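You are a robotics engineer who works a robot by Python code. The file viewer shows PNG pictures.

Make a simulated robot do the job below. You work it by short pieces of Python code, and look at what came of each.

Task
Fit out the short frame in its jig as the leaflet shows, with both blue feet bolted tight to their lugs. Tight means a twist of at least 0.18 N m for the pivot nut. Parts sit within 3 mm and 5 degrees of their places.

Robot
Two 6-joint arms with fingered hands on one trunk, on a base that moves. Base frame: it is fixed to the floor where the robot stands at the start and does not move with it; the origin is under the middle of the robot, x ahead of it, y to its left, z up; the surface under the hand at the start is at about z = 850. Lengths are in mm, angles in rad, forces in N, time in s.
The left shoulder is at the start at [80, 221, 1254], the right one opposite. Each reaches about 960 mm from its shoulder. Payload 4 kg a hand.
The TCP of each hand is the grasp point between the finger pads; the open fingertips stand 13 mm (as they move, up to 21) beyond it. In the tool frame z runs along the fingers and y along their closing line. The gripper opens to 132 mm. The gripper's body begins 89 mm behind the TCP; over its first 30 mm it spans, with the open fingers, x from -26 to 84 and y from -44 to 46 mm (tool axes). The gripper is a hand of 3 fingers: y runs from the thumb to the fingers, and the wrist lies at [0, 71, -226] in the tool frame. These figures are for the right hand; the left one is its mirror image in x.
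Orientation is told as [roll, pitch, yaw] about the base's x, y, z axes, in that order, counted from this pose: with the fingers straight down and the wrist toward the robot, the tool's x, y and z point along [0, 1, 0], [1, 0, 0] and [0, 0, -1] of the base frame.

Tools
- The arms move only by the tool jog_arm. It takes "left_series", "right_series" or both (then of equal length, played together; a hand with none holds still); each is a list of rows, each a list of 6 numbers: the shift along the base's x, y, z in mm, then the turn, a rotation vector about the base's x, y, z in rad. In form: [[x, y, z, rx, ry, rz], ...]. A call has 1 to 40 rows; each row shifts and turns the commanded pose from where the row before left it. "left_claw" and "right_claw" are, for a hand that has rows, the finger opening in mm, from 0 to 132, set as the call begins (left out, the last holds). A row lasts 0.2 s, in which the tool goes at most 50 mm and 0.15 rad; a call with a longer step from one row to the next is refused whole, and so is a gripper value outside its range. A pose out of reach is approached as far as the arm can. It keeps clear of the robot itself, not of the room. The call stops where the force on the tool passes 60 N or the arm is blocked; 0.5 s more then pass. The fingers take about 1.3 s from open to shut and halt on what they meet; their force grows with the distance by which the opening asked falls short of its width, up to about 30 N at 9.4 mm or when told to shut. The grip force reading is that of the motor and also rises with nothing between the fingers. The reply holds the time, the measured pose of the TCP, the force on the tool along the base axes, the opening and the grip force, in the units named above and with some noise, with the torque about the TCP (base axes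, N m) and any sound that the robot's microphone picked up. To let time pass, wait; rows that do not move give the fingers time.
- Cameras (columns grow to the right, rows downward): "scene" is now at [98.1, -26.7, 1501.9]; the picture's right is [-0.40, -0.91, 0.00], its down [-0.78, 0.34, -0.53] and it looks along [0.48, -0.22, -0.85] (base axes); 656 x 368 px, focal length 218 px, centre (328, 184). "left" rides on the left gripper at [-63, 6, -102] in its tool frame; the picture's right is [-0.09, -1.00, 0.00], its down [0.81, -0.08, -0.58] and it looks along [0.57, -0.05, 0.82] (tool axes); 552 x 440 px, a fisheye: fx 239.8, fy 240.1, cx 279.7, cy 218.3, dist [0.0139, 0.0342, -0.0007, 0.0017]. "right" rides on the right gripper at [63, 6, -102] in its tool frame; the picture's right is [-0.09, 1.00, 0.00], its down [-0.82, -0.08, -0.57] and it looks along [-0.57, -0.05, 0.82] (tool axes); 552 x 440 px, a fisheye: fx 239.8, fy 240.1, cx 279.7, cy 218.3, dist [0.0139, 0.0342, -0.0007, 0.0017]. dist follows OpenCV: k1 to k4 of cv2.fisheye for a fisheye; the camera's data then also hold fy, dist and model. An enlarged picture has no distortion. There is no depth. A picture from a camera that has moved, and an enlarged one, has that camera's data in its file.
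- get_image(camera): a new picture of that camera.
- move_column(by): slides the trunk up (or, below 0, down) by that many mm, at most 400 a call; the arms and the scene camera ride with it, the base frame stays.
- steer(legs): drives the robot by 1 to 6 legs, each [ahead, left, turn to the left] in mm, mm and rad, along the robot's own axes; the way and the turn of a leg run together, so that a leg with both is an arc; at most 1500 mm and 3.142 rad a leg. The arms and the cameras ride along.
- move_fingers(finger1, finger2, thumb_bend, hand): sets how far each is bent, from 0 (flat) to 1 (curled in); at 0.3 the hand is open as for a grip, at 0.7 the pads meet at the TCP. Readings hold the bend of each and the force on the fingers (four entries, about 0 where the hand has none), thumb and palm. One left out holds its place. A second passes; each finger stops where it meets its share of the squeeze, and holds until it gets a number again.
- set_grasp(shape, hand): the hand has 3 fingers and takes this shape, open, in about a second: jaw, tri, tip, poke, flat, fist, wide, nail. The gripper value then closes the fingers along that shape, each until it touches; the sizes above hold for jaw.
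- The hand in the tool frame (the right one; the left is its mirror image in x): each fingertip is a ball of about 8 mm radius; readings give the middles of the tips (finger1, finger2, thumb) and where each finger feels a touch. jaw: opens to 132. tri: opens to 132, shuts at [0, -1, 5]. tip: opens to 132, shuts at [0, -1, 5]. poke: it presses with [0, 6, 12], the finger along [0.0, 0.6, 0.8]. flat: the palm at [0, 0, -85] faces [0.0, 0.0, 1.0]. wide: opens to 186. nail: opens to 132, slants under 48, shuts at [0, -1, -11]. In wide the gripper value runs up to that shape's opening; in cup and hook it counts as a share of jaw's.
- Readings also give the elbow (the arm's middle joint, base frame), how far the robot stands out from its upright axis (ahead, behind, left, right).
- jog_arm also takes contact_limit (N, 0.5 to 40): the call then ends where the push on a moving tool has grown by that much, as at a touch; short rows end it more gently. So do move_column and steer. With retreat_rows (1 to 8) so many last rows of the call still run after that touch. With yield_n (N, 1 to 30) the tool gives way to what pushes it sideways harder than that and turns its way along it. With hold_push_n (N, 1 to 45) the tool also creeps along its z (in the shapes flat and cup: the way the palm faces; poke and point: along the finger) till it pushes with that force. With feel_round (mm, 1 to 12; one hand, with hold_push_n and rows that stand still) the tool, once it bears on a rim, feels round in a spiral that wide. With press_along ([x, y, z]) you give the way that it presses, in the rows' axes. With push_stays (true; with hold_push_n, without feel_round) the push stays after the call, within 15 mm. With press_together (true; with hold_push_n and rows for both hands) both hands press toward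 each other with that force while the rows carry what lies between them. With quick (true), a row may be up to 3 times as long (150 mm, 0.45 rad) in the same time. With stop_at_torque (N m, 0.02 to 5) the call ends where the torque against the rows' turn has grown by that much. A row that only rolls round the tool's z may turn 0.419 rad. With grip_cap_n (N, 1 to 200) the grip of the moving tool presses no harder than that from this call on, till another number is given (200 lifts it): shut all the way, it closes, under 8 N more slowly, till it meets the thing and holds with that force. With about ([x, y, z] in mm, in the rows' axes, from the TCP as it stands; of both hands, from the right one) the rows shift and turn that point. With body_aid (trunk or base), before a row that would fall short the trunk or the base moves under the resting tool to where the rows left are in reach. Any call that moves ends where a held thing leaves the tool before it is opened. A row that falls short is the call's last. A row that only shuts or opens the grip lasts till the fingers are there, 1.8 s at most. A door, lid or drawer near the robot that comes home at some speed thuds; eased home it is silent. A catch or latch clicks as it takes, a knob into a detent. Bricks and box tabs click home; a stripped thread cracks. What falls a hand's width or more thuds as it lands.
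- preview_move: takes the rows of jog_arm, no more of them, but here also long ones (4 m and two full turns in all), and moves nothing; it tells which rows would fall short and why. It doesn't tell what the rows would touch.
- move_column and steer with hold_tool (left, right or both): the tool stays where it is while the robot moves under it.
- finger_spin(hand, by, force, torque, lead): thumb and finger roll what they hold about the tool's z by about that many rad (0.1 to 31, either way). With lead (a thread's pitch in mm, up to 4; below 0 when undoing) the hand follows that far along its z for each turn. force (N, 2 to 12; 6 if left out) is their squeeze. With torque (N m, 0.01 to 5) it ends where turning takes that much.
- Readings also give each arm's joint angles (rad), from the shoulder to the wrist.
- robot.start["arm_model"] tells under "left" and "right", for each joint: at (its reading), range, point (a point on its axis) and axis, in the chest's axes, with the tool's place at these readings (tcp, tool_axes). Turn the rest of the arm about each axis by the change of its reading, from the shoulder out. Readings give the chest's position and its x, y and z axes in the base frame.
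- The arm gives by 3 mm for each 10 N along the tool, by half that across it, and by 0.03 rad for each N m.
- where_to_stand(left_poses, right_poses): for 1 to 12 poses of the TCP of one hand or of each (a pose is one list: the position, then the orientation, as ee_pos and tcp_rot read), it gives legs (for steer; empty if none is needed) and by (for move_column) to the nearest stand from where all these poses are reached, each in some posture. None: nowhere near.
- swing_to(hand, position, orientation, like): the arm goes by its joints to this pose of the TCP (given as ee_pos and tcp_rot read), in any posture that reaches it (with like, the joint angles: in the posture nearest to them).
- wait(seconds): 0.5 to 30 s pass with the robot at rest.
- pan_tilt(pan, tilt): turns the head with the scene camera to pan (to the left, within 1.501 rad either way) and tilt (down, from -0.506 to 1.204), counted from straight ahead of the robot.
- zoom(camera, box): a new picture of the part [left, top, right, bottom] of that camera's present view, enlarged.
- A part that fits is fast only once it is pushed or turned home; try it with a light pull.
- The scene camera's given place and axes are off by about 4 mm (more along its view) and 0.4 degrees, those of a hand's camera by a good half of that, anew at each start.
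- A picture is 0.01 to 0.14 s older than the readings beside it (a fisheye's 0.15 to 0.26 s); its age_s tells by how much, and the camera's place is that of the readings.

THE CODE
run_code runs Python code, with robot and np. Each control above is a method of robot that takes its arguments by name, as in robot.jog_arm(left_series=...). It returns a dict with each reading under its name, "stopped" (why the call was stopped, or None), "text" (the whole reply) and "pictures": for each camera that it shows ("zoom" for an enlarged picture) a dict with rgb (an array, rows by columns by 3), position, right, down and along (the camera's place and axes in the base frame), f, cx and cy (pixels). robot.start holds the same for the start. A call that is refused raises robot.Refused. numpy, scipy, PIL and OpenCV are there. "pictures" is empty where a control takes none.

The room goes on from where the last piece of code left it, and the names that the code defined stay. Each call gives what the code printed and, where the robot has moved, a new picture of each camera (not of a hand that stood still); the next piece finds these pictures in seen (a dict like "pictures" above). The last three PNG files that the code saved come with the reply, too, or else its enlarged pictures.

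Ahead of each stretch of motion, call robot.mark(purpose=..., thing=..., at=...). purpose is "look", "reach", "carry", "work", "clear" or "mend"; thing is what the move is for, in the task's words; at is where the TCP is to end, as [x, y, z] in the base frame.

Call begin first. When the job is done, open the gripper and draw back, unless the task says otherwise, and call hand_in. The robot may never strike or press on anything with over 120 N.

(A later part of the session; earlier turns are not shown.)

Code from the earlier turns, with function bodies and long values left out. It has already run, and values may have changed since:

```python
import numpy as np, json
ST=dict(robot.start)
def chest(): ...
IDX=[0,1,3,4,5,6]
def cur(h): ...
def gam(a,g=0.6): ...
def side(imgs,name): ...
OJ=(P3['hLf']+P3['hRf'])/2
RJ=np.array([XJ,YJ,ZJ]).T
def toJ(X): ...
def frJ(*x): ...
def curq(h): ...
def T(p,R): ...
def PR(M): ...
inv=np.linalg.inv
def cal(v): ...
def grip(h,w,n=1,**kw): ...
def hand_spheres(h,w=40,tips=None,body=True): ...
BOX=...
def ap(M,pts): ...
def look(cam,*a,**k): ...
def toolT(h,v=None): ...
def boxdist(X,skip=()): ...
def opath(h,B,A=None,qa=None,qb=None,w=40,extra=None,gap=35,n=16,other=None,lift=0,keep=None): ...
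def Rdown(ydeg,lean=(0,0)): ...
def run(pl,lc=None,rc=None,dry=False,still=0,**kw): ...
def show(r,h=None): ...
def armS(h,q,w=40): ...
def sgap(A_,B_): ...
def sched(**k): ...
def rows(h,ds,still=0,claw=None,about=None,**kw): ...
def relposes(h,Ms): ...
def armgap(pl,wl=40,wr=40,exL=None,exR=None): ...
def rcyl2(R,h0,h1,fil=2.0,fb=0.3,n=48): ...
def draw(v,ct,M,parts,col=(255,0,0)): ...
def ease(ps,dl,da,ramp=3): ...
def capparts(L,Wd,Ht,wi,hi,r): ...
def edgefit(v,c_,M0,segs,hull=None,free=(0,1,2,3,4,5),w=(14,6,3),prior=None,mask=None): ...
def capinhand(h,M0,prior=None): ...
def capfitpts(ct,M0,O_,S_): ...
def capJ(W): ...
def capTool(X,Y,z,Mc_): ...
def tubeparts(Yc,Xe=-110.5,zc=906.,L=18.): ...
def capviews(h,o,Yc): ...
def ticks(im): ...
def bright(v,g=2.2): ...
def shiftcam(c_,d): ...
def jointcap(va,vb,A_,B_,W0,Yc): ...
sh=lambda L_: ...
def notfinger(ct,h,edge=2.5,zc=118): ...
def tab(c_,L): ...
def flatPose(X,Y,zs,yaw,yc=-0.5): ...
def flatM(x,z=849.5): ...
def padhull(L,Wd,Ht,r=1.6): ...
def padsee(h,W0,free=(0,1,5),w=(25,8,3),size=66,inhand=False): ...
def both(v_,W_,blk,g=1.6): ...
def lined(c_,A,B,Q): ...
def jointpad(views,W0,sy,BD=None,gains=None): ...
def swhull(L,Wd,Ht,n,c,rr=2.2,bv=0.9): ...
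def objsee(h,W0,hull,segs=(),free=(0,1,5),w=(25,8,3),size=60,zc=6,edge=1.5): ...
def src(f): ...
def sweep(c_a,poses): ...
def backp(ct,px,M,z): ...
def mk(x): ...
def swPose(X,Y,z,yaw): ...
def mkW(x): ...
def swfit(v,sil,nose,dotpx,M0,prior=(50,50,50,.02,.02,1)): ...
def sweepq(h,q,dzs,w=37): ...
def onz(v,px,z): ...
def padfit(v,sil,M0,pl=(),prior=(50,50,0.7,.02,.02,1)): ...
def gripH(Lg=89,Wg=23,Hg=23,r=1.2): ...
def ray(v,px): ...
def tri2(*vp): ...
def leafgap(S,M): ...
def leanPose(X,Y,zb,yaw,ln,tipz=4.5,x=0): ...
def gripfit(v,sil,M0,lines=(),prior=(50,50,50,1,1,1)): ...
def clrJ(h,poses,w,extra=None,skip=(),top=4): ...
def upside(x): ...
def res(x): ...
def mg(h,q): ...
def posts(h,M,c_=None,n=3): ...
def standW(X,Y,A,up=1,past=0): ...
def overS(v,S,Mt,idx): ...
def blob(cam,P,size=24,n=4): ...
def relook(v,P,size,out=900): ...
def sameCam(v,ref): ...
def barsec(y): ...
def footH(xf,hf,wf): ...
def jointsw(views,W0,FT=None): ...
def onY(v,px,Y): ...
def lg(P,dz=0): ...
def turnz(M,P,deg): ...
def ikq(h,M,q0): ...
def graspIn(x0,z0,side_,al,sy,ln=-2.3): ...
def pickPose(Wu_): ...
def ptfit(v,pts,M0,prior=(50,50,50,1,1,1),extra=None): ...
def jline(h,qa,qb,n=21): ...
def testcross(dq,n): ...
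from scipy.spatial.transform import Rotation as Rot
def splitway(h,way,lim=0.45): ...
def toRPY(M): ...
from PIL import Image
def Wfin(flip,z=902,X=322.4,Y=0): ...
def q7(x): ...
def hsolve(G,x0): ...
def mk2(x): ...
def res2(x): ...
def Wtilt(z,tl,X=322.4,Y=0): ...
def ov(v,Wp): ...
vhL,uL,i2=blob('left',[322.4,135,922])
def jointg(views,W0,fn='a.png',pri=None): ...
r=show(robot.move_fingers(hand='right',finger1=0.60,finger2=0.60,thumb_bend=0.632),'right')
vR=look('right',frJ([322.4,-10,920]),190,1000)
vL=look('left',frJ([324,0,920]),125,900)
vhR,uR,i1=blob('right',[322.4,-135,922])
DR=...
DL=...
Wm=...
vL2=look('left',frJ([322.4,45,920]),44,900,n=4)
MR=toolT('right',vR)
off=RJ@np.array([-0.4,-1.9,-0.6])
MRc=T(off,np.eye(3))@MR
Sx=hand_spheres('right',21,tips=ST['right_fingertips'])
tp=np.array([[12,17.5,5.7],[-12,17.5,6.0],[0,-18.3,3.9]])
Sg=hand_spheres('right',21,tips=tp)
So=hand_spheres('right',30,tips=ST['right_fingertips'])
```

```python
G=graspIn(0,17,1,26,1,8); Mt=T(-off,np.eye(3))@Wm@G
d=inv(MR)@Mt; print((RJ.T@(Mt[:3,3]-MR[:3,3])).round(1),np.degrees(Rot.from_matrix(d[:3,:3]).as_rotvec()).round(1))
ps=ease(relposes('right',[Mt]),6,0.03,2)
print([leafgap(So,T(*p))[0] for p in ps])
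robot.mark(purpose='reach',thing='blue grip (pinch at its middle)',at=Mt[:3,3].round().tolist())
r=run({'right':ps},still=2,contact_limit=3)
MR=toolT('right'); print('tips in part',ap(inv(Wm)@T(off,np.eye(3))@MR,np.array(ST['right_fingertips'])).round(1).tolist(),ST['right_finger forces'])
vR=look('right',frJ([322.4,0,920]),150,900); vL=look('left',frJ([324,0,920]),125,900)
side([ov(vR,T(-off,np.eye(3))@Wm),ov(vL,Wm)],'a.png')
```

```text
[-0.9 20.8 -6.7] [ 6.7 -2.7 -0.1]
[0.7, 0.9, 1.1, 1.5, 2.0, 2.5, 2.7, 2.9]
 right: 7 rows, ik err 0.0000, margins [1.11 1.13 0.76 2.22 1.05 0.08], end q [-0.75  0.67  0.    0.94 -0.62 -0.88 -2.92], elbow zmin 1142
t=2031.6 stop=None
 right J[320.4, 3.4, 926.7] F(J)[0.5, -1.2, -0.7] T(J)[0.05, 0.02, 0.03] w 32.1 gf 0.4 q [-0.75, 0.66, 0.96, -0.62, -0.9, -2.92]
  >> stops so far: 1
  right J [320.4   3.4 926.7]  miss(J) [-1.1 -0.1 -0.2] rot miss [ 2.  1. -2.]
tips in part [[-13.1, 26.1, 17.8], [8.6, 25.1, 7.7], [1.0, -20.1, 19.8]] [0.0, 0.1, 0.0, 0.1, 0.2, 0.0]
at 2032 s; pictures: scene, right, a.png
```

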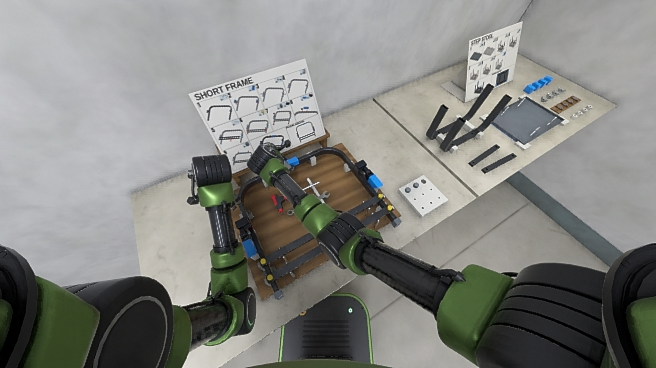

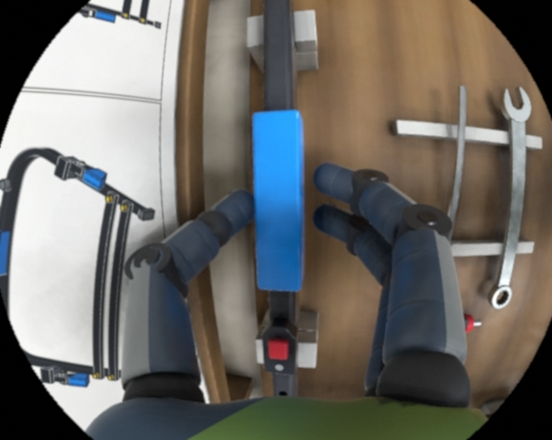

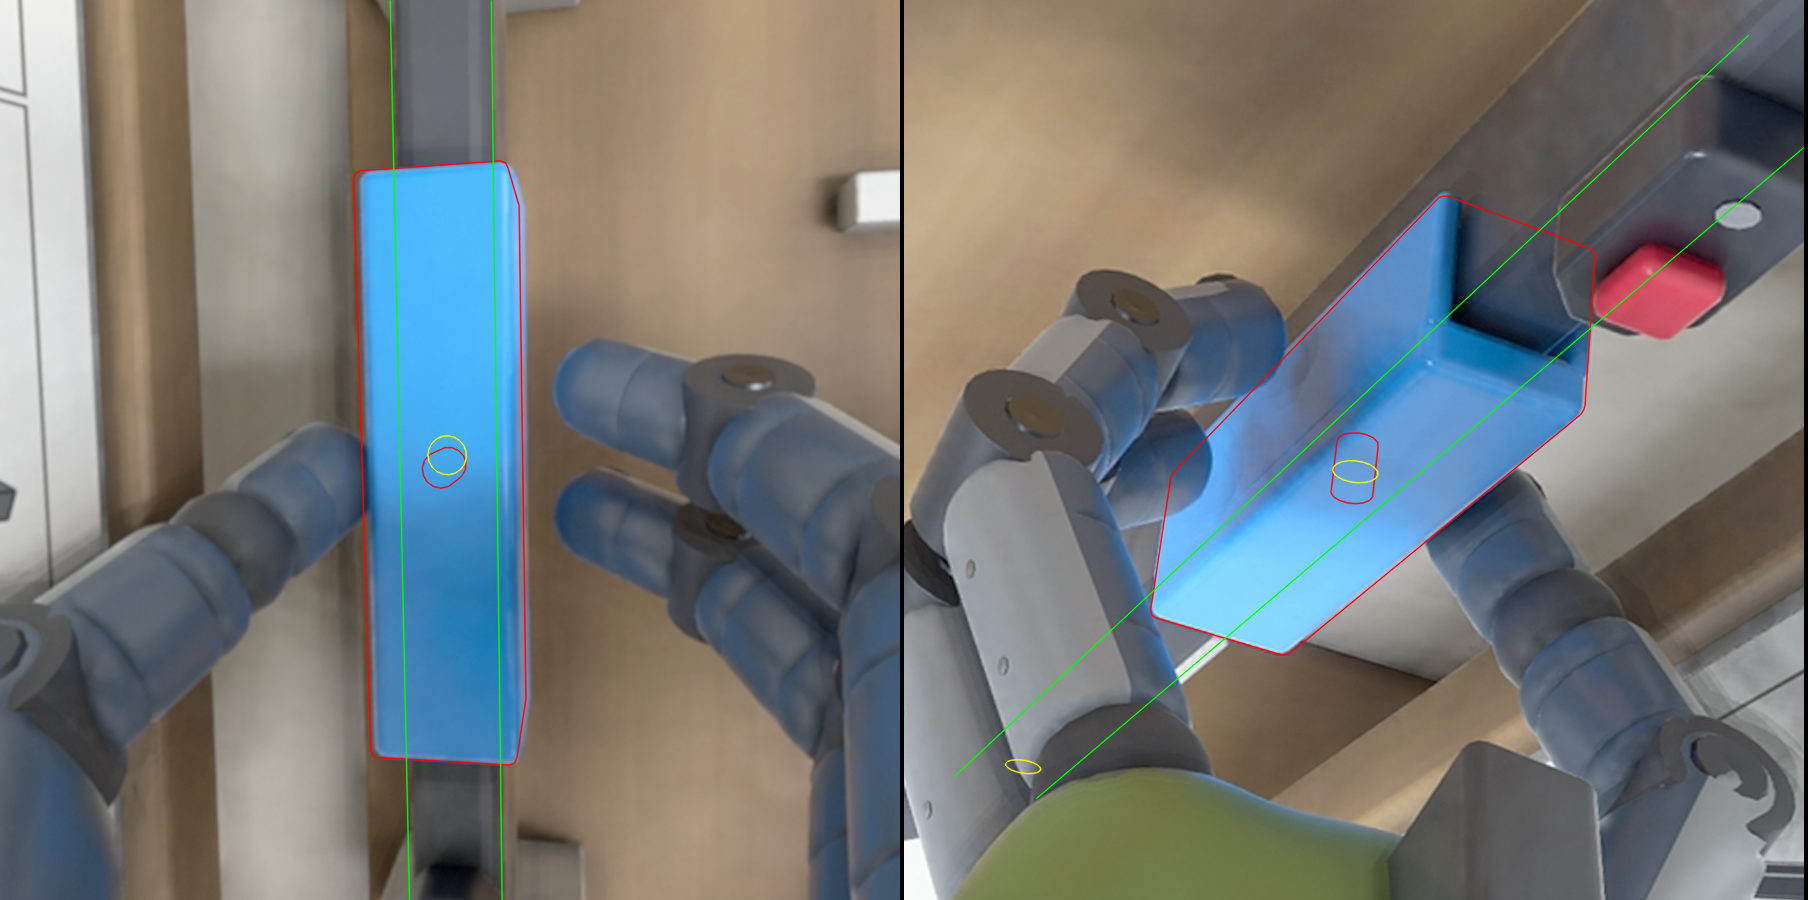

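```python
robot.mark(purpose='work',thing='blue grip (press it home)',at=np.round(cur('right')[0]+[0,0,-5]).tolist())
r=rows('right',[[0.5,0,0],[0.4,0,0]],still=4,claw=0,grip_cap_n=14); print(r['right_fingertips'],r['right_finger forces'])
def snd(r): return [l for l in r['text'].split('\n') if 'sound' in l.lower() or 'heard' in l.lower()]
F=RJ.T@np.array(r['right_contact_force'])
if abs(F[0])<4.5:
    r=rows('right',[[0,0,-1.0]]*8,still=2,contact_limit=9); print(snd(r),r['right_fingertips'],r['right_finger forces'])
```

```text
t=2034.0 stop=None
 right J[320.7, 3.3, 926.7] F(J)[-2.4, -0.0, 0.4] T(J)[0.01, 0.07, -0.09] w 21.5 gf 13.7 q [-0.75, 0.67, 0.96, -0.62, -0.9, -2.92]
  >> stops so far: 1
[[11.9, 17.0, 5.1], [-11.9, 16.8, 4.9], [0.4, -19.9, 3.2]] [7.0, 6.6, 0.0, 0.1, 10.8, 0.0]
t=2036.5 stop=stopped in row 10 (right hand): the force on the tool changed by as much as was asked; the commanded pose now lies on the row's line, as far along as the tool got
 right J[321.1, 3.8, 925.6] F(J)[-4.2, -1.2, 3.0] T(J)[-0.03, 0.11, -0.03] w 21.6 gf 14.1 q [-0.76, 0.68, 0.93, -0.63, -0.89, -2.91]
  >> heard: snap | stops so far: 1 | stopped in row 10 (right hand): the force on the tool changed by as much as was asked; the commanded pose now lies on the row's line, as far along as the tool got
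['heard: snap'] [[11.9, 17.0, 5.1], [-11.9, 16.8, 4.9], [0.1, -17.6, 2.8]] [8.0, 7.7, 0.0, 0.0, 11.2, 0.0]
at 2037 s; pictures: scene, right
```

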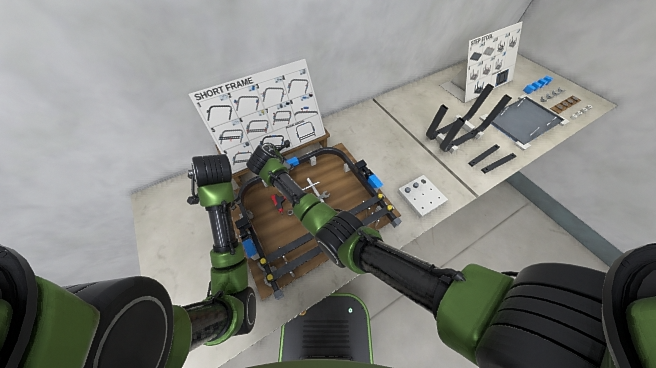

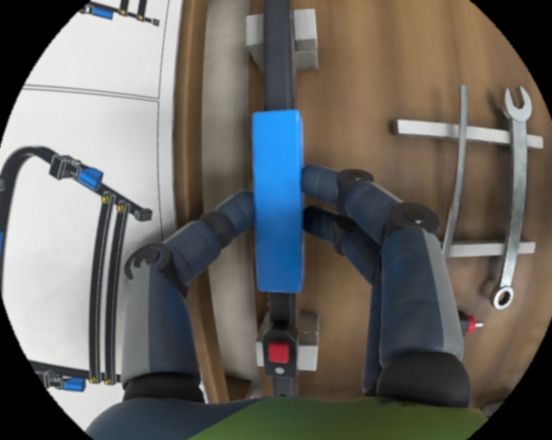

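```python
vL2=look('left',frJ([322.4,45,920]),44,900,n=4); a=gam(vL2['rgb'],0.55)
robot.mark(purpose='work',thing='blue grip (light pull to check)',at=np.round(cur('right')[0]+[0,0,3]).tolist())
r=rows('right',[[-0.2,0,0.7]]*4,still=3); print(snd(r),r['right_fingertips'],r['right_finger forces'])
vL2=look('left',frJ([322.4,45,920]),44,900,n=4); side([a,gam(vL2['rgb'],0.55)],'b.png')
vR=look('right',frJ([322.4,0,920]),150,900); vL=look('left',frJ([324,0,920]),125,900)
side([ov(vR,T(-off,np.eye(3))@Wfin(1)),ov(vL,Wfin(1))],'a.png')
```

```text
t=2038.7 stop=None
 right J[321.1, 2.9, 926.0] F(J)[-1.4, 2.2, -2.2] T(J)[0.02, 0.02, -0.04] w 22.1 gf 14.1 q [-0.76, 0.66, 0.96, -0.62, -0.9, -2.92]
  >> stops so far: 1
[] [[11.9, 17.0, 5.1], [-11.9, 16.8, 4.9], [0.1, -19.0, 2.5]] [6.8, 5.4, 0.1, 0.0, 11.0, 0.0]
at 2039 s; pictures: scene, b.png, a.png
```

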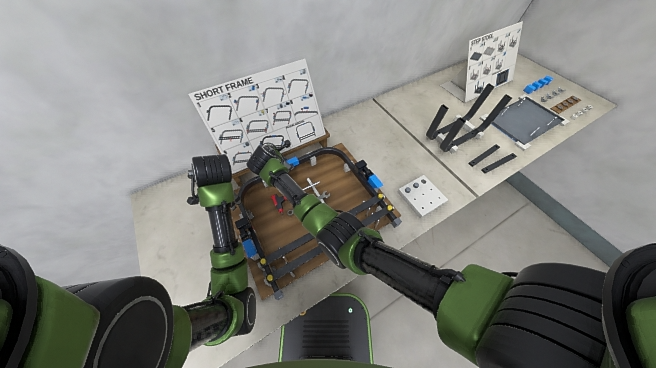

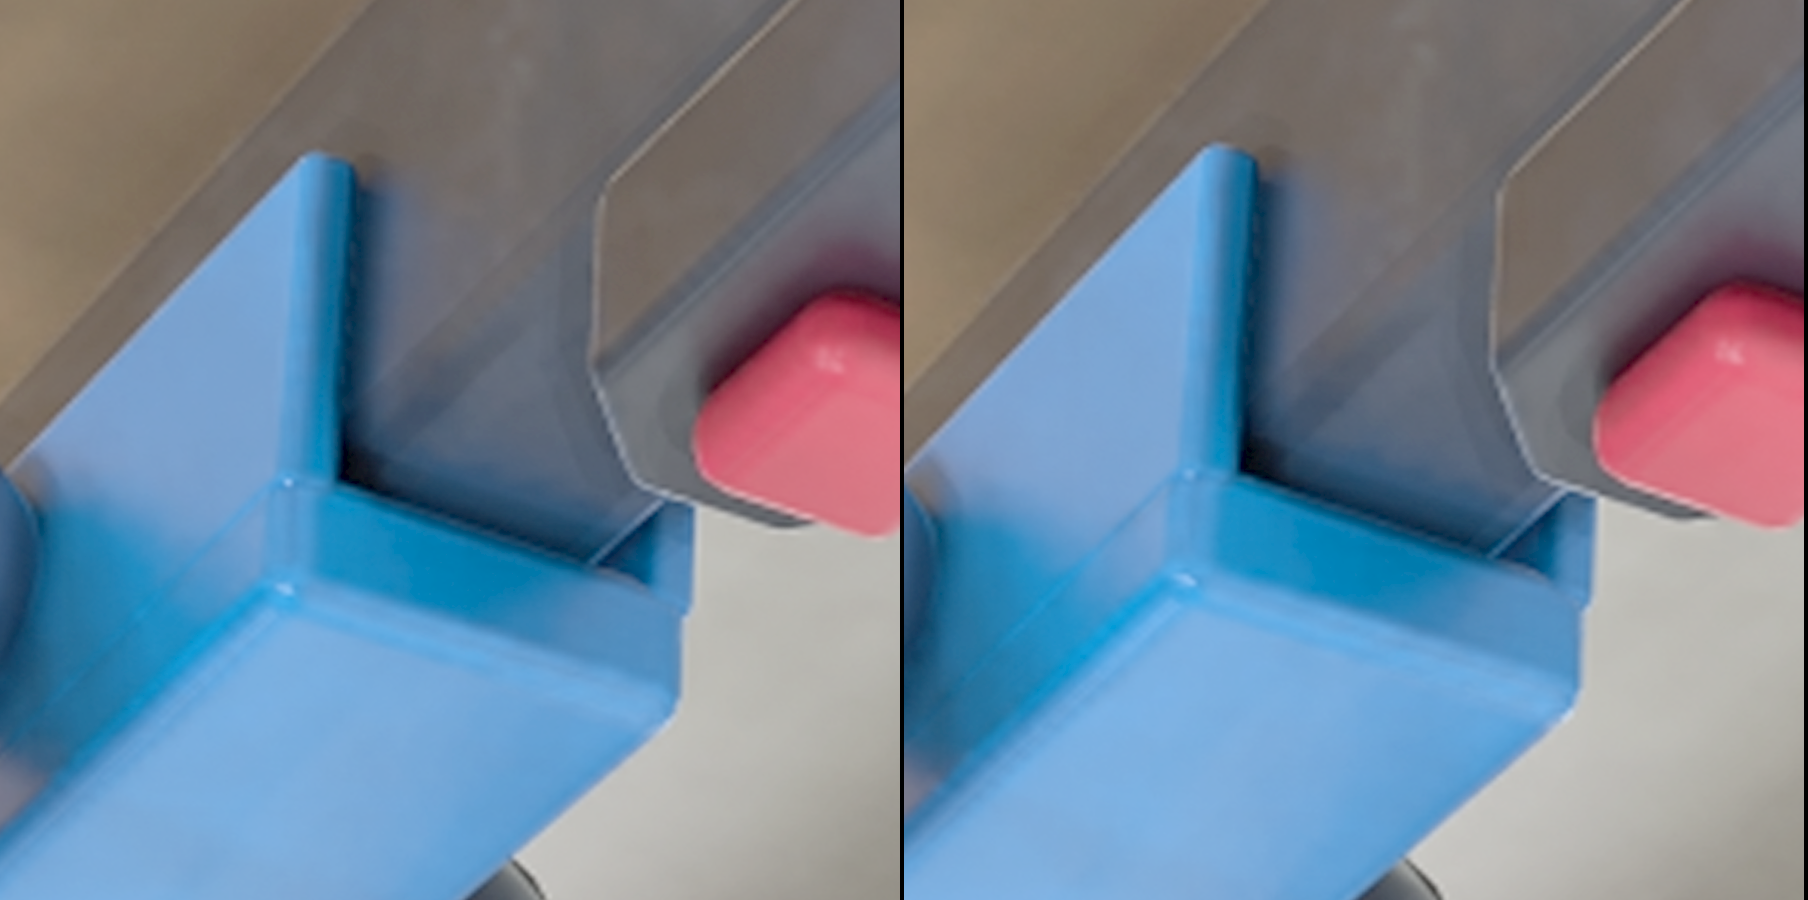

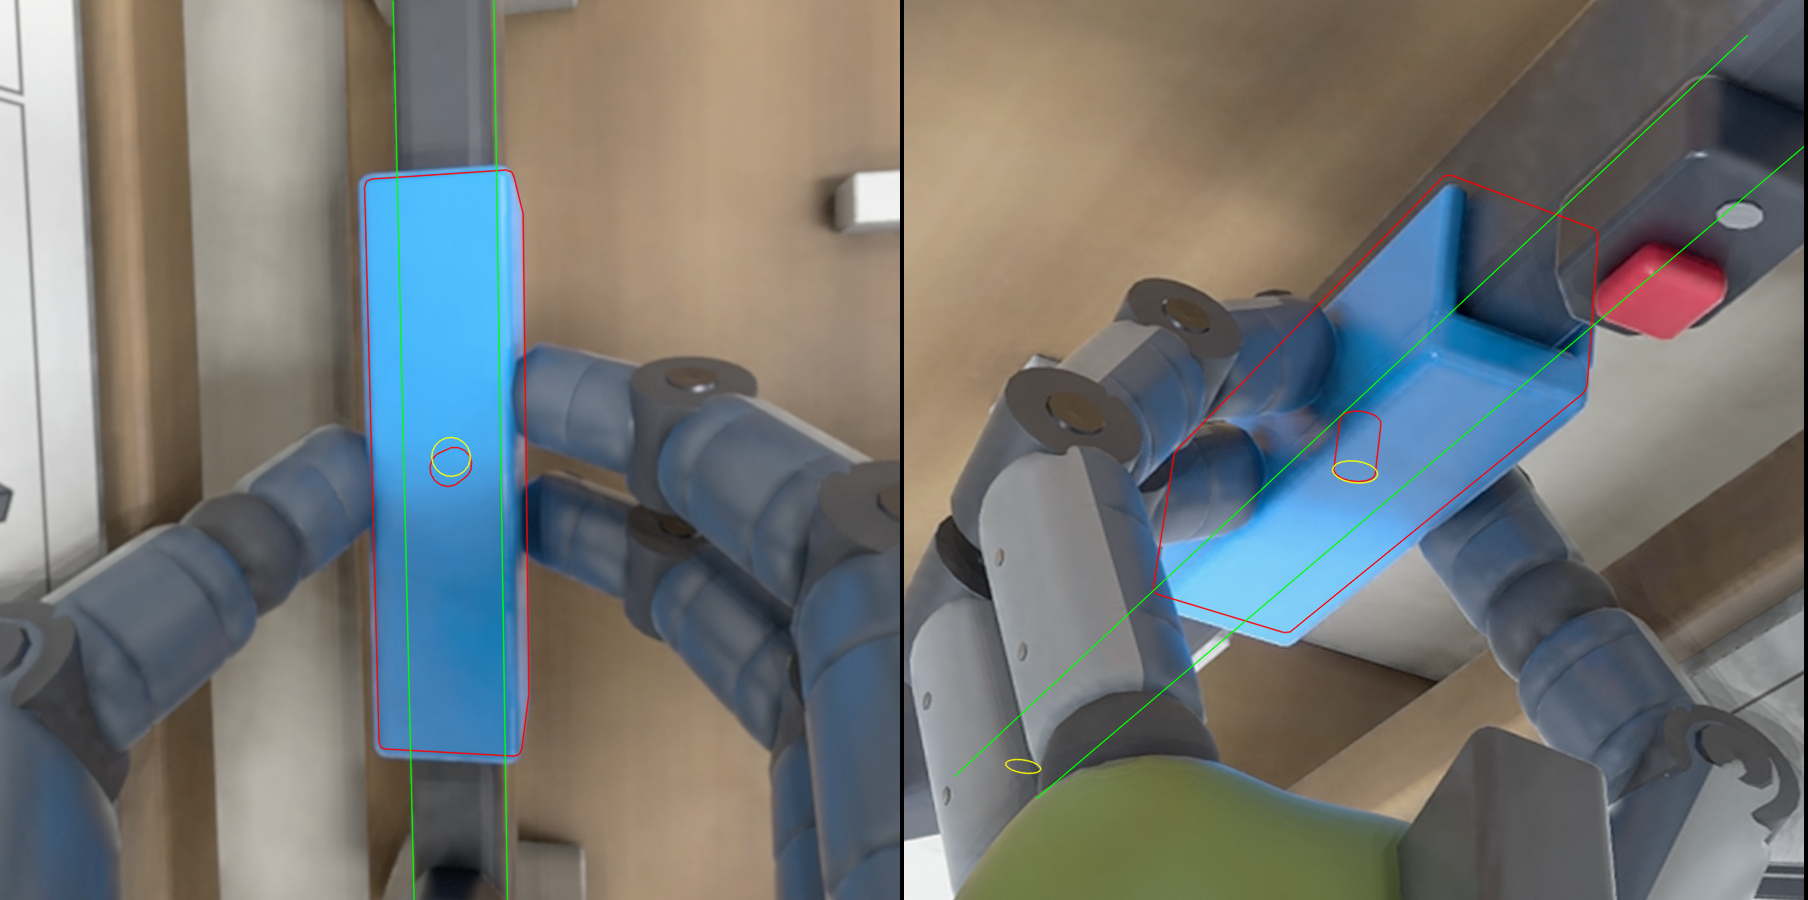

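```python
import linecache
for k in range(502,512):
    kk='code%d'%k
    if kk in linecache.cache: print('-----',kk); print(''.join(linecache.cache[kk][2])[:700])
v=look('scene',frJ([-14,-398,880]),130,900,n=3); Image.fromarray(gam(v['rgb'],0.9)).save('a.png')
v=look('scene',frJ([385,120,985]),190,900,n=3); Image.fromarray(gam(v['rgb'],1.0)).save('b.png')
```

```text
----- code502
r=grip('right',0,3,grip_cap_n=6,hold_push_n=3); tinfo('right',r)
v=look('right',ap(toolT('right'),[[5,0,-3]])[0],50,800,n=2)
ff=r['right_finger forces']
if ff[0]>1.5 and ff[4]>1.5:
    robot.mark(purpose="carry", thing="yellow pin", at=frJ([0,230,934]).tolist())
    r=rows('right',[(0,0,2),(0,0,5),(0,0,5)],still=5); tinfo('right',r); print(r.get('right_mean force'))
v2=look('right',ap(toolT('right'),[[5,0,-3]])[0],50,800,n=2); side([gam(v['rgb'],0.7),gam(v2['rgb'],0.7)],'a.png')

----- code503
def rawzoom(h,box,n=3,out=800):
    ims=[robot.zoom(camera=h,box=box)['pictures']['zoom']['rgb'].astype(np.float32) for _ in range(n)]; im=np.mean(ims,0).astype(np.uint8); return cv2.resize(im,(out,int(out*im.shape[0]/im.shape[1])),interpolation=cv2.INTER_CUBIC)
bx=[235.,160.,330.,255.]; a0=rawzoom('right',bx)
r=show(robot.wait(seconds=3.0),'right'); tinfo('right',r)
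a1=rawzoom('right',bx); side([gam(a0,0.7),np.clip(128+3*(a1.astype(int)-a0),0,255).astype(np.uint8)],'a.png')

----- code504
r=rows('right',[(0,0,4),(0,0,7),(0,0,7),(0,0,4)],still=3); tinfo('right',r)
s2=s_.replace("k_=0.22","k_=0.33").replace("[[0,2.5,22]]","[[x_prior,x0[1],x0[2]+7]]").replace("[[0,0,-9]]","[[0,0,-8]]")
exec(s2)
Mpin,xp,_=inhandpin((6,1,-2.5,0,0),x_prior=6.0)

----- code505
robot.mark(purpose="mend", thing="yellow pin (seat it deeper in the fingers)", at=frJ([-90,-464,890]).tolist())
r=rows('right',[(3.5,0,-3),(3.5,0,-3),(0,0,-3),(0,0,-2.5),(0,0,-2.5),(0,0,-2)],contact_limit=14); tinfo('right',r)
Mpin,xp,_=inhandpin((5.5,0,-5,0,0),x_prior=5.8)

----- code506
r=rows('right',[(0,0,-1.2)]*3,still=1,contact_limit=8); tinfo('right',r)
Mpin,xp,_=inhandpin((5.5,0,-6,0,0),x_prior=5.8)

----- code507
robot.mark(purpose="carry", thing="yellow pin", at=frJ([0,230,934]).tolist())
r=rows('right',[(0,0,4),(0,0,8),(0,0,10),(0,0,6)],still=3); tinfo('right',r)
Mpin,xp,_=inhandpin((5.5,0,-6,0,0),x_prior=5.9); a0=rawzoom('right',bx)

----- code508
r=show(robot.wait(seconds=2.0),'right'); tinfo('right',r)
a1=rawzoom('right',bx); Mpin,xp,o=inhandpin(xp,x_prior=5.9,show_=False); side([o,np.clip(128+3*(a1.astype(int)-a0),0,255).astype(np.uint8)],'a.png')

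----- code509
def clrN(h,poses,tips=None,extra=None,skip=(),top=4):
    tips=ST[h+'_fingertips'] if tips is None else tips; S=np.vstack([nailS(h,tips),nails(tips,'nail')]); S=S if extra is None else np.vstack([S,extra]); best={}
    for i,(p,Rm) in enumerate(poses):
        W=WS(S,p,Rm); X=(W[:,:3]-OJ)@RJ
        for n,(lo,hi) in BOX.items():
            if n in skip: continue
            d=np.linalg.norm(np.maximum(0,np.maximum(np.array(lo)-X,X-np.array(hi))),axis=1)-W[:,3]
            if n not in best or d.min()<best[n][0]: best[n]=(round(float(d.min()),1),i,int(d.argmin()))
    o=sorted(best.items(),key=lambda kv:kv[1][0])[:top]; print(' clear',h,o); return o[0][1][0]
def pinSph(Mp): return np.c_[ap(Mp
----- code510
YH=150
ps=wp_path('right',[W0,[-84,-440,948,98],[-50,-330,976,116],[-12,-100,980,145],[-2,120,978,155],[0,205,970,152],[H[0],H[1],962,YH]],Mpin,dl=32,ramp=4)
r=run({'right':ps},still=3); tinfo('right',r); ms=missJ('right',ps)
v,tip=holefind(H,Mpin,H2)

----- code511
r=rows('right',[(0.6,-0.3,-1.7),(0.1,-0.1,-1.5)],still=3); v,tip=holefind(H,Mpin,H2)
at 2039 s; pictures: a.png, b.png
```

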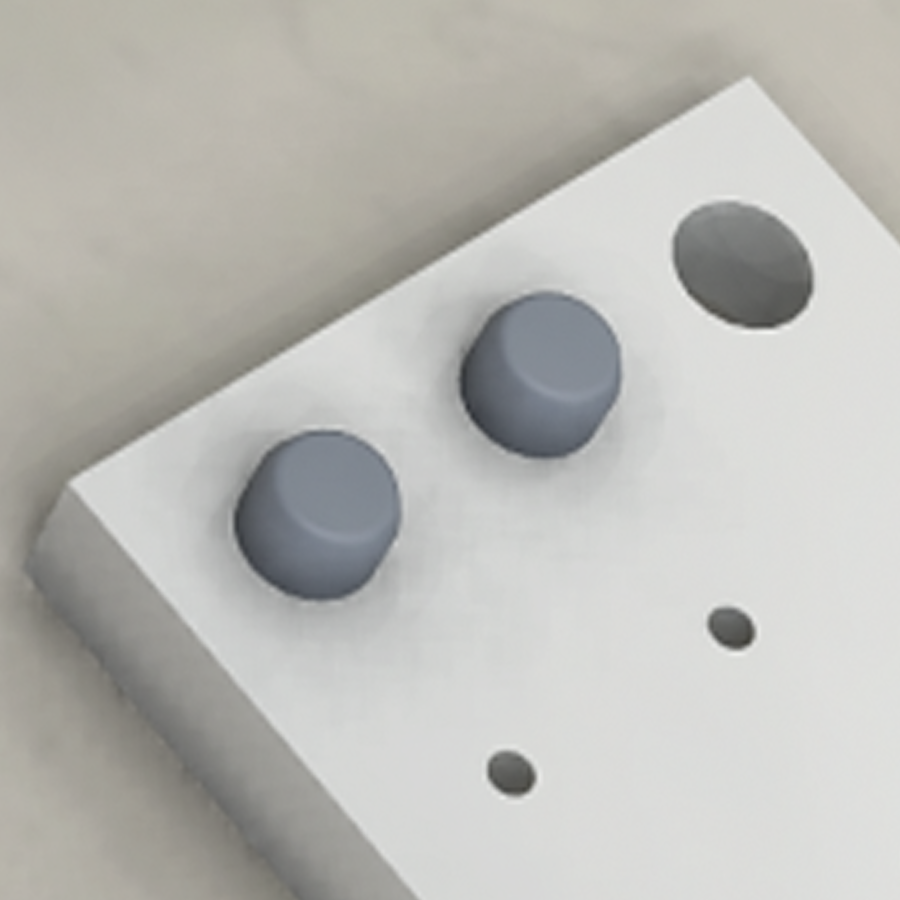

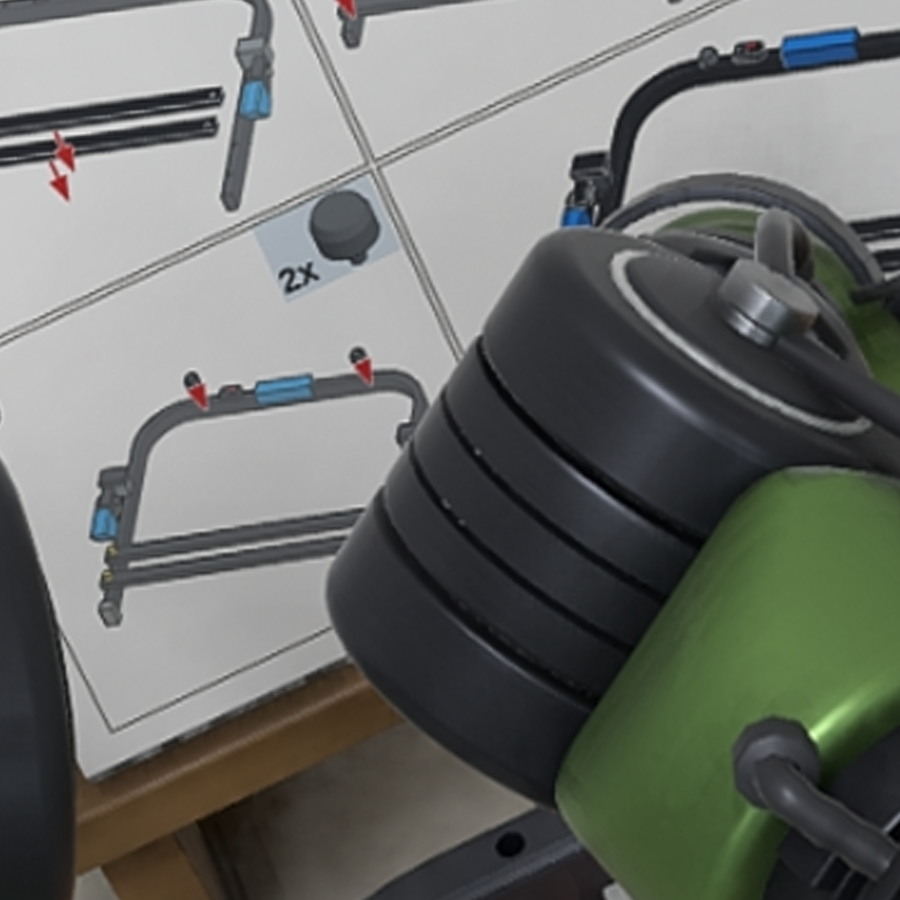

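```python
BOX['grip']=([310,-46,902],[335,46,929.5])
c_=chest()
def tri(P,zb,yaw,ln=-2.3,yc=-2.2):
    """tripod on a round thing whose axis is at P; ball middles at height zb"""
    Rm=Rdown(yaw)@Rot.from_rotvec([np.radians(ln),0,0]).as_matrix(); return T(frJ([P[0],P[1],zb])-Rm@[0,yc,4.6],Rm)
tpB=np.array([[12,11,5.5],[-12,11,5.5],[0,-18.5,4]]); SB=hand_spheres('right',20,tips=tpB); SBo=hand_spheres('right',28)
for nm,P,zb,ys in(('tL',(322.4,135),931,(120,135,150,160,170)),('tR',(322.4,-135),931,(105,120,135,150)),('b1',(-14.5,-375.5),883,(60,80,100,120)),('b2',(-14.3,-420.5),883,(60,80,100,120))):
    for yw in ys:
        M=tri(P,zb,yw); M2=tri(P,zb+30,yw); q,m=ikq('right',M,[-0.5,0.5,0,1.2,0,-1.2,-2.3]); print(nm,yw,m,ikq('right',M2,q)[1],q[IDX].round(2),leafgap(SB,M)[0],leafgap(SBo,M)[0])
```

```text
tL 120 -0.7 -0.38 [-0.86  1.12  0.21 -0.69 -1.22 -1.56] 18.6 17.2
tL 135 -0.2 0.17 [-0.85  1.12  0.21 -0.66 -1.09 -1.79] 12.8 10.9
tL 150 0.24 0.39 [-0.84  0.98  0.49 -0.54 -1.06 -2.14] 8.5 6.1
tL 160 0.36 0.48 [-0.83  0.92  0.61 -0.44 -1.02 -2.36] 6.5 4.0
tL 170 0.42 0.38 [-0.81  0.89  0.68 -0.33 -0.98 -2.58] 5.3 2.8
tR 105 -0.03 0.28 [-0.48  1.12  0.21 -0.68 -1.19 -1.67] 25.5 24.8
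tR 120 0.35 0.47 [-0.47  0.93  0.6  -0.58 -1.18 -2.03] 18.6 17.2
tR 135 0.49 0.59 [-0.45  0.85  0.74 -0.46 -1.1  -2.33] 12.8 10.9
tR 150 0.35 0.32 [-0.43  0.81  0.82 -0.29 -1.04 -2.65] 8.5 6.1
b1 60 0.29 0.23 [ 0.1   0.28  1.55 -0.66 -1.72 -1.82] 328.7 328.7
b1 80 0.48 0.41 [ 0.11  0.23  1.63 -0.58 -1.53 -2.12] 345.7 345.7
b1 100 0.56 0.52 [ 0.14  0.18  1.69 -0.42 -1.37 -2.44] 349.3 349.3
b1 120 0.19 0.17 [ 0.19  0.15  1.73 -0.21 -1.26 -2.81] 343.0 343.0
b2 60 0.36 0.3 [ 0.17  0.36  1.44 -0.65 -1.65 -1.85] 328.5 328.5
b2 80 0.54 0.47 [ 0.19  0.3   1.53 -0.55 -1.47 -2.16] 345.5 345.5
b2 100 0.5 0.47 [ 0.22  0.26  1.59 -0.39 -1.31 -2.5 ] 349.1 349.1
b2 120 0.12 0.11 [ 0.26  0.23  1.62 -0.16 -1.22 -2.88] 342.8 342.8
at 2039 s; pictures: none, as the robot has not moved
```

```python
def campose(h,C,yaw,tl):
    sx=1 if h=='right' else -1; Rm=Rdown(yaw)@Rot.from_rotvec([0,-sx*np.radians(tl),0]).as_matrix(); return T(frJ(C)-Rm@[63*sx,6,-102],Rm)
for yw,tl in((215,30),(222,32),(215,38)):
    MLv=campose('left',[125,360,1012],yw,tl); qv,m=ikq('left',MLv,curq('left')); print(yw,tl,toJ(MLv[:3,3]).round(),qv[IDX].round(2),m,(RJ.T@MLv[:3,2]).round(2))
MLv=campose('left',[125,360,1012],218,32); qv,m=ikq('left',MLv,curq('left')); sweepq('left',qv,[0],42)
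qtL=ikq('right',tri((322.4,135),950,160),[-0.83,0.92,0,0.61,-0.44,-1.02,-2.36])[0]; print('gap to right at tL',sgap(armS('left',qv),armS('right',qtL)).round())
wl=opath('left',PR(MLv),qb=qv,w=42,gap=35); clrJ('left',wl,42)
B1=np.array([-14.5,-375.5]); B2=np.array([-14.3,-420.5])
Mh=tri(B1,883+30,108); qh=ikq('right',Mh,[0.14,0.18,0,1.69,-0.42,-1.37,-2.44])[0]
MR=toolT('right'); Mu=T(RJ@[-1.5,3,24],np.eye(3))@MR
wr=[cur('right')]+opath('right',PR(Mh),A=PR(Mu),qb=qh,w=32,gap=40,lift=35); clrJ('right',wr[1:],32)
print([toJ(p).round().tolist() for p,_ in wr[::8]])
el=ease(wl,22,0.09,3); er=ease(wr,34,0.11,4); pl=sched(left=(el,3),right=(er,0)); print(armgap(pl,42,32)); run(pl,dry=True); print([toJ(p).round().tolist() for p,_ in er[:6]])
```

```text
215 30 [190. 277. 955.] [ 0.46 -0.41  2.38 -0.12 -1.13 -2.26] 0.05 [ 0.29 -0.41 -0.87]
222 32 [201. 284. 959.] [ 0.44 -0.41  2.38 -0.22 -1.13 -2.11] 0.05 [ 0.35 -0.39 -0.85]
215 38 [194. 271. 970.] [ 0.53 -0.45  2.4   0.02 -1.03 -2.28] 0.01 [ 0.35 -0.5  -0.79]
   left [('padL', (-5, 2)), ('blockL', (-1, 3)), ('lugL', (17, 4)), ('earL', (25, 5)), ('tubeL', (30, 0))]
gap to right at tL 117.0
 clear left [('padL', (-5.4, 60, 2)), ('blockL', (-1.2, 60, 3)), ('lugL', (17.4, 60, 4)), ('earL', (25.4, 60, 5))] leaflet (107.1, 28)
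 clear right [('grip', (7.6, 0, 14)), ('bumpers', (13.7, 60, 28)), ('topbar', (14.4, 0, 14)), ('plate', (30.3, 60, 28))] leaflet (11.9, 29)
[[321.0, 3.0, 926.0], [294.0, -53.0, 976.0], [259.0, -119.0, 998.0], [219.0, -183.0, 1013.0], [174.0, -243.0, 1020.0], [126.0, -295.0, 1014.0], [74.0, -333.0, 986.0], [20.0, -360.0, 945.0]]
[49, 47, 42, 45, 59, 84, 118, 158, 200, 240, 267, 279, 283, 287, 292, 296, 300, 302, 305, 306, 306, 307, 307]
 left: 22 rows, ik err 0.0000, margins [1.41 0.05 0.16 2.36 0.29 0.46], end q [ 0.46 -0.41  0.    2.38 -0.14 -1.11 -2.2 ], elbow zmin 1035
 right: 22 rows, ik err 0.0000, margins [1.11 0.65 0.79 2.24 0.56 0.04], end q [ 0.16  0.19  0.    1.78 -0.34 -1.39 -2.61], elbow zmin 1051
["left hand would fall short: row 15 (row 15: the arm would meet the robot's body; short by 4.0 mm and 0.0 rad; the last pose is in reach with the trunk moved by -50.0 mm; with body_aid the robot looks for a place from which the rows are in reach)"]
[[321.0, 3.0, 926.0], [321.0, 4.0, 932.0], [320.0, 6.0, 945.0], [315.0, -6.0, 956.0], [305.0, -29.0, 965.0], [293.0, -56.0, 977.0]]
at 2039 s; pictures: scene
```

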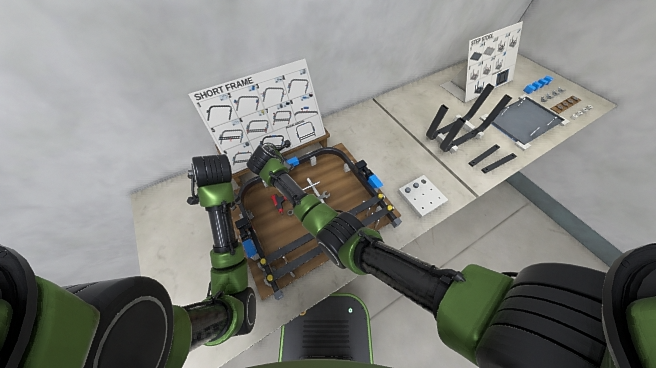

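```python
AR=armS('right',qtL); res_=[]
for X in(160,190,220,250):
  for Y in(350,390,430):
    for z in(1010,1035):
      for tl in(15,27):
        C=np.array([X,Y,z]); d=np.array([322,90,930])-C; yw=np.degrees(np.arctan2(d[1],d[0]))-90+360
        M=campose('left',C,yw,tl); q,m=ikq('left',M,curq('left'))
        if m<0.2: continue
        A_=armS('left',q,42); cl=(boxdist((A_[:,:3]-OJ)@RJ)-A_[:,3]).min(); g=sgap(A_,AR)
        if cl<22 or g<60: continue
        d=np.array([322.4,135,935])-C; res_.append((round(np.degrees(np.arctan2(-d[1],-d[0]))),round(np.degrees(np.arcsin(-d[2]/np.linalg.norm(d)))),X,Y,z,round(yw),tl,m,round(cl),round(g)))
for x in sorted(res_,reverse=True)[:14]: print(x)
```

```text
(122, 22, 190, 350, 1035, 207, 27, 0.26, 31, 79)
(119, 17, 160, 430, 1035, 205, 15, 0.21, 57, 141)
(117, 19, 190, 390, 1035, 204, 27, 0.26, 41, 113)
(117, 19, 190, 390, 1035, 204, 15, 0.29, 34, 97)
(117, 15, 190, 390, 1010, 204, 27, 0.23, 31, 120)
(117, 15, 190, 390, 1010, 204, 15, 0.26, 26, 101)
(115, 23, 220, 350, 1035, 201, 27, 0.34, 34, 67)
(114, 17, 190, 430, 1035, 201, 27, 0.22, 60, 149)
(114, 17, 190, 430, 1035, 201, 15, 0.21, 62, 139)
(114, 13, 190, 430, 1010, 201, 27, 0.2, 55, 155)
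(114, 13, 190, 430, 1010, 201, 15, 0.21, 60, 141)
(112, 20, 220, 390, 1035, 199, 27, 0.31, 53, 103)
(112, 20, 220, 390, 1035, 199, 15, 0.29, 49, 92)
(112, 15, 220, 390, 1010, 199, 27, 0.29, 35, 109)
at 2039 s; pictures: none, as the robot has not moved
```

```python
MLv=campose('left',[190,390,1015],204,25); qv,m=ikq('left',MLv,curq('left')); print(toJ(MLv[:3,3]).round(),m)
wl=opath('left',PR(MLv),qb=qv,w=42,gap=35); clrJ('left',wl,42)
Mu=T(RJ@[-1.0,0,22],np.eye(3))@MR@T([0,0,0],Rot.from_rotvec([0,0,0.03]).as_matrix())
print(ikq('right',Mu,curq('right')))
wr=[cur('right')]+opath('right',PR(Mh),A=PR(Mu),qb=qh,w=31,gap=40,lift=35); clrJ('right',wr[1:],31)
el=ease(wl,22,0.09,3); er=ease(wr,34,0.11,4); pl=sched(left=(el,3),right=(er,0)); print(min(armgap(pl,42,32)))
if run(pl,dry=True):
    robot.mark(purpose='clear',thing='blue grip',at=Mu[:3,3].round().tolist())
    r=grip('right',30,1)
    if max(r['right_finger forces'])<1.5:
        robot.mark(purpose='reach',thing='grey bumper',at=tri(B1,883,108)[:3,3].round().tolist())
        r=run(pl,still=2)
```

```text
[236. 301. 949.] 0.24
 clear left [('padL', (32.0, 60, 20)), ('blockL', (38.4, 60, 20)), ('tubeL', (38.8, 60, 14)), ('lugL', (60.2, 60, 6))] leaflet (85.7, 33)
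(array([-0.76,  0.67,  0.  ,  1.  , -0.62, -0.95, -2.92]), 0.08)
 clear right [('grip', (5.3, 0, 14)), ('topbar', (11.9, 0, 14)), ('bumpers', (13.7, 60, 28)), ('plate', (30.3, 60, 28))] leaflet (11.2, 30)
43
 left: 22 rows, ik err 0.0000, margins [1.28 0.24 0.3  2.36 0.29 0.39], end q [ 0.58 -0.22  0.    2.24  0.08 -1.23 -2.61], elbow zmin 1035
 right: 22 rows, ik err 0.0000, margins [1.11 0.65 0.79 2.2  0.56 0.08], end q [ 0.16  0.19  0.    1.78 -0.34 -1.39 -2.61], elbow zmin 1051
every row is in reach
t=2040.6 stop=None
 right J[321.3, 3.0, 926.3] F(J)[0.2, -0.3, 1.5] T(J)[-0.01, -0.01, 0.02] w 28.7 gf 0.1 q [-0.76, 0.67, 0.96, -0.62, -0.9, -2.92]
  >> stops so far: 1
  tips [[11.9, 23.7, 4.1], [-11.3, 22.8, 4.7], [-0.1, -24.3, 4.3]] forces [0.0, 0.0, 0.0, 0.0, 0.0, 0.1]
 left: 22 rows, ik err 0.0000, margins [1.29 0.25 0.31 2.36 0.29 0.39], end q [ 0.58 -0.21  0.    2.24  0.07 -1.23 -2.61], elbow zmin 1034
 right: 22 rows, ik err 0.0000, margins [1.11 0.65 0.79 2.2  0.56 0.09], end q [ 0.16  0.19  0.    1.77 -0.34 -1.4  -2.61], elbow zmin 1050
t=2046.1 stop=None
 left J[235.7, 299.5, 949.4] F(J)[-0.0, -0.5, -0.4] T(J)[-0.0, 0.02, -0.03] w 42.7 gf 0.1 q [0.58, -0.22, 2.25, 0.07, -1.22, -2.61]
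 right J[-16.3, -373.1, 917.1] F(J)[-0.4, 0.2, 0.4] T(J)[-0.02, 0.02, 0.0] w 28.7 gf 0.2 q [0.16, 0.18, 1.78, -0.34, -1.4, -2.61]
  >> stops so far: 1
  left J [235.7 299.5 949.4]  miss(J) [-0.6 -1.4  0.2] rot miss [-0. -5.  4.]
  right J [ -16.3 -373.1  917.1]  miss(J) [-1.2  0.5 -0.6] rot miss [-2.  1. -3.]
at 2046 s; pictures: scene, right, left
```

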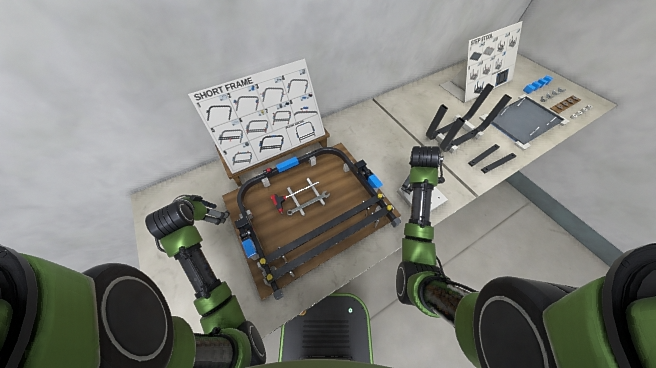

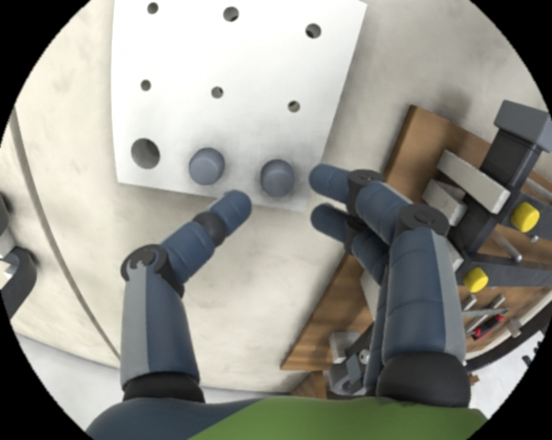

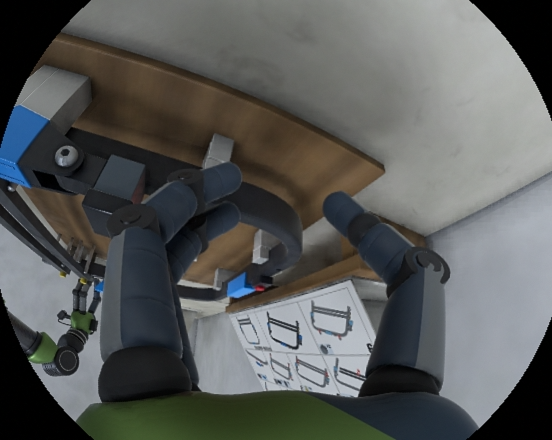

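```python
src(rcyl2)
def cone(r0=11.15,r1=9.25,h=13,ft=0.8):
    a=np.linspace(0,2*np.pi,48,endpoint=False); return np.array([[r*np.cos(t),r*np.sin(t),z] for r,z in((r0-0.4,0),(r0,0.5),(r1+0.1,h-ft),(r1-0.2,h-0.25),(r1-ft,h)) for t in a])
v1=look('right',frJ([*B1,881]),46,900,n=3); v2=look('right',frJ([*B2,881]),46,900,n=3)
side([draw(v1,cal(v1),T(frJ([*B1,874.4]),RJ),[cone()]),draw(v2,cal(v2),T(frJ([*B2,874.4]),RJ),[cone()])],'a.png')
vL=look('left',frJ([322.4,60,920]),110,1000,n=3); vS=look('scene',frJ([322.4,30,920]),330,900,n=3); side([gam(vL['rgb'],0.6),gam(vS['rgb'],0.7)],'b.png')
```

```text
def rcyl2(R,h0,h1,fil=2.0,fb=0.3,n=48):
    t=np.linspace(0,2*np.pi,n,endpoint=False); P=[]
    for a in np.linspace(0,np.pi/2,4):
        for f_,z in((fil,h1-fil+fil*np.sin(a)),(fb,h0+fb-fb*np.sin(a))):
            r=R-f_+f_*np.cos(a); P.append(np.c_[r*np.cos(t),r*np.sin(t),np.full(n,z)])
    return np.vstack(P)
at 2046 s; pictures: a.png, b.png
```

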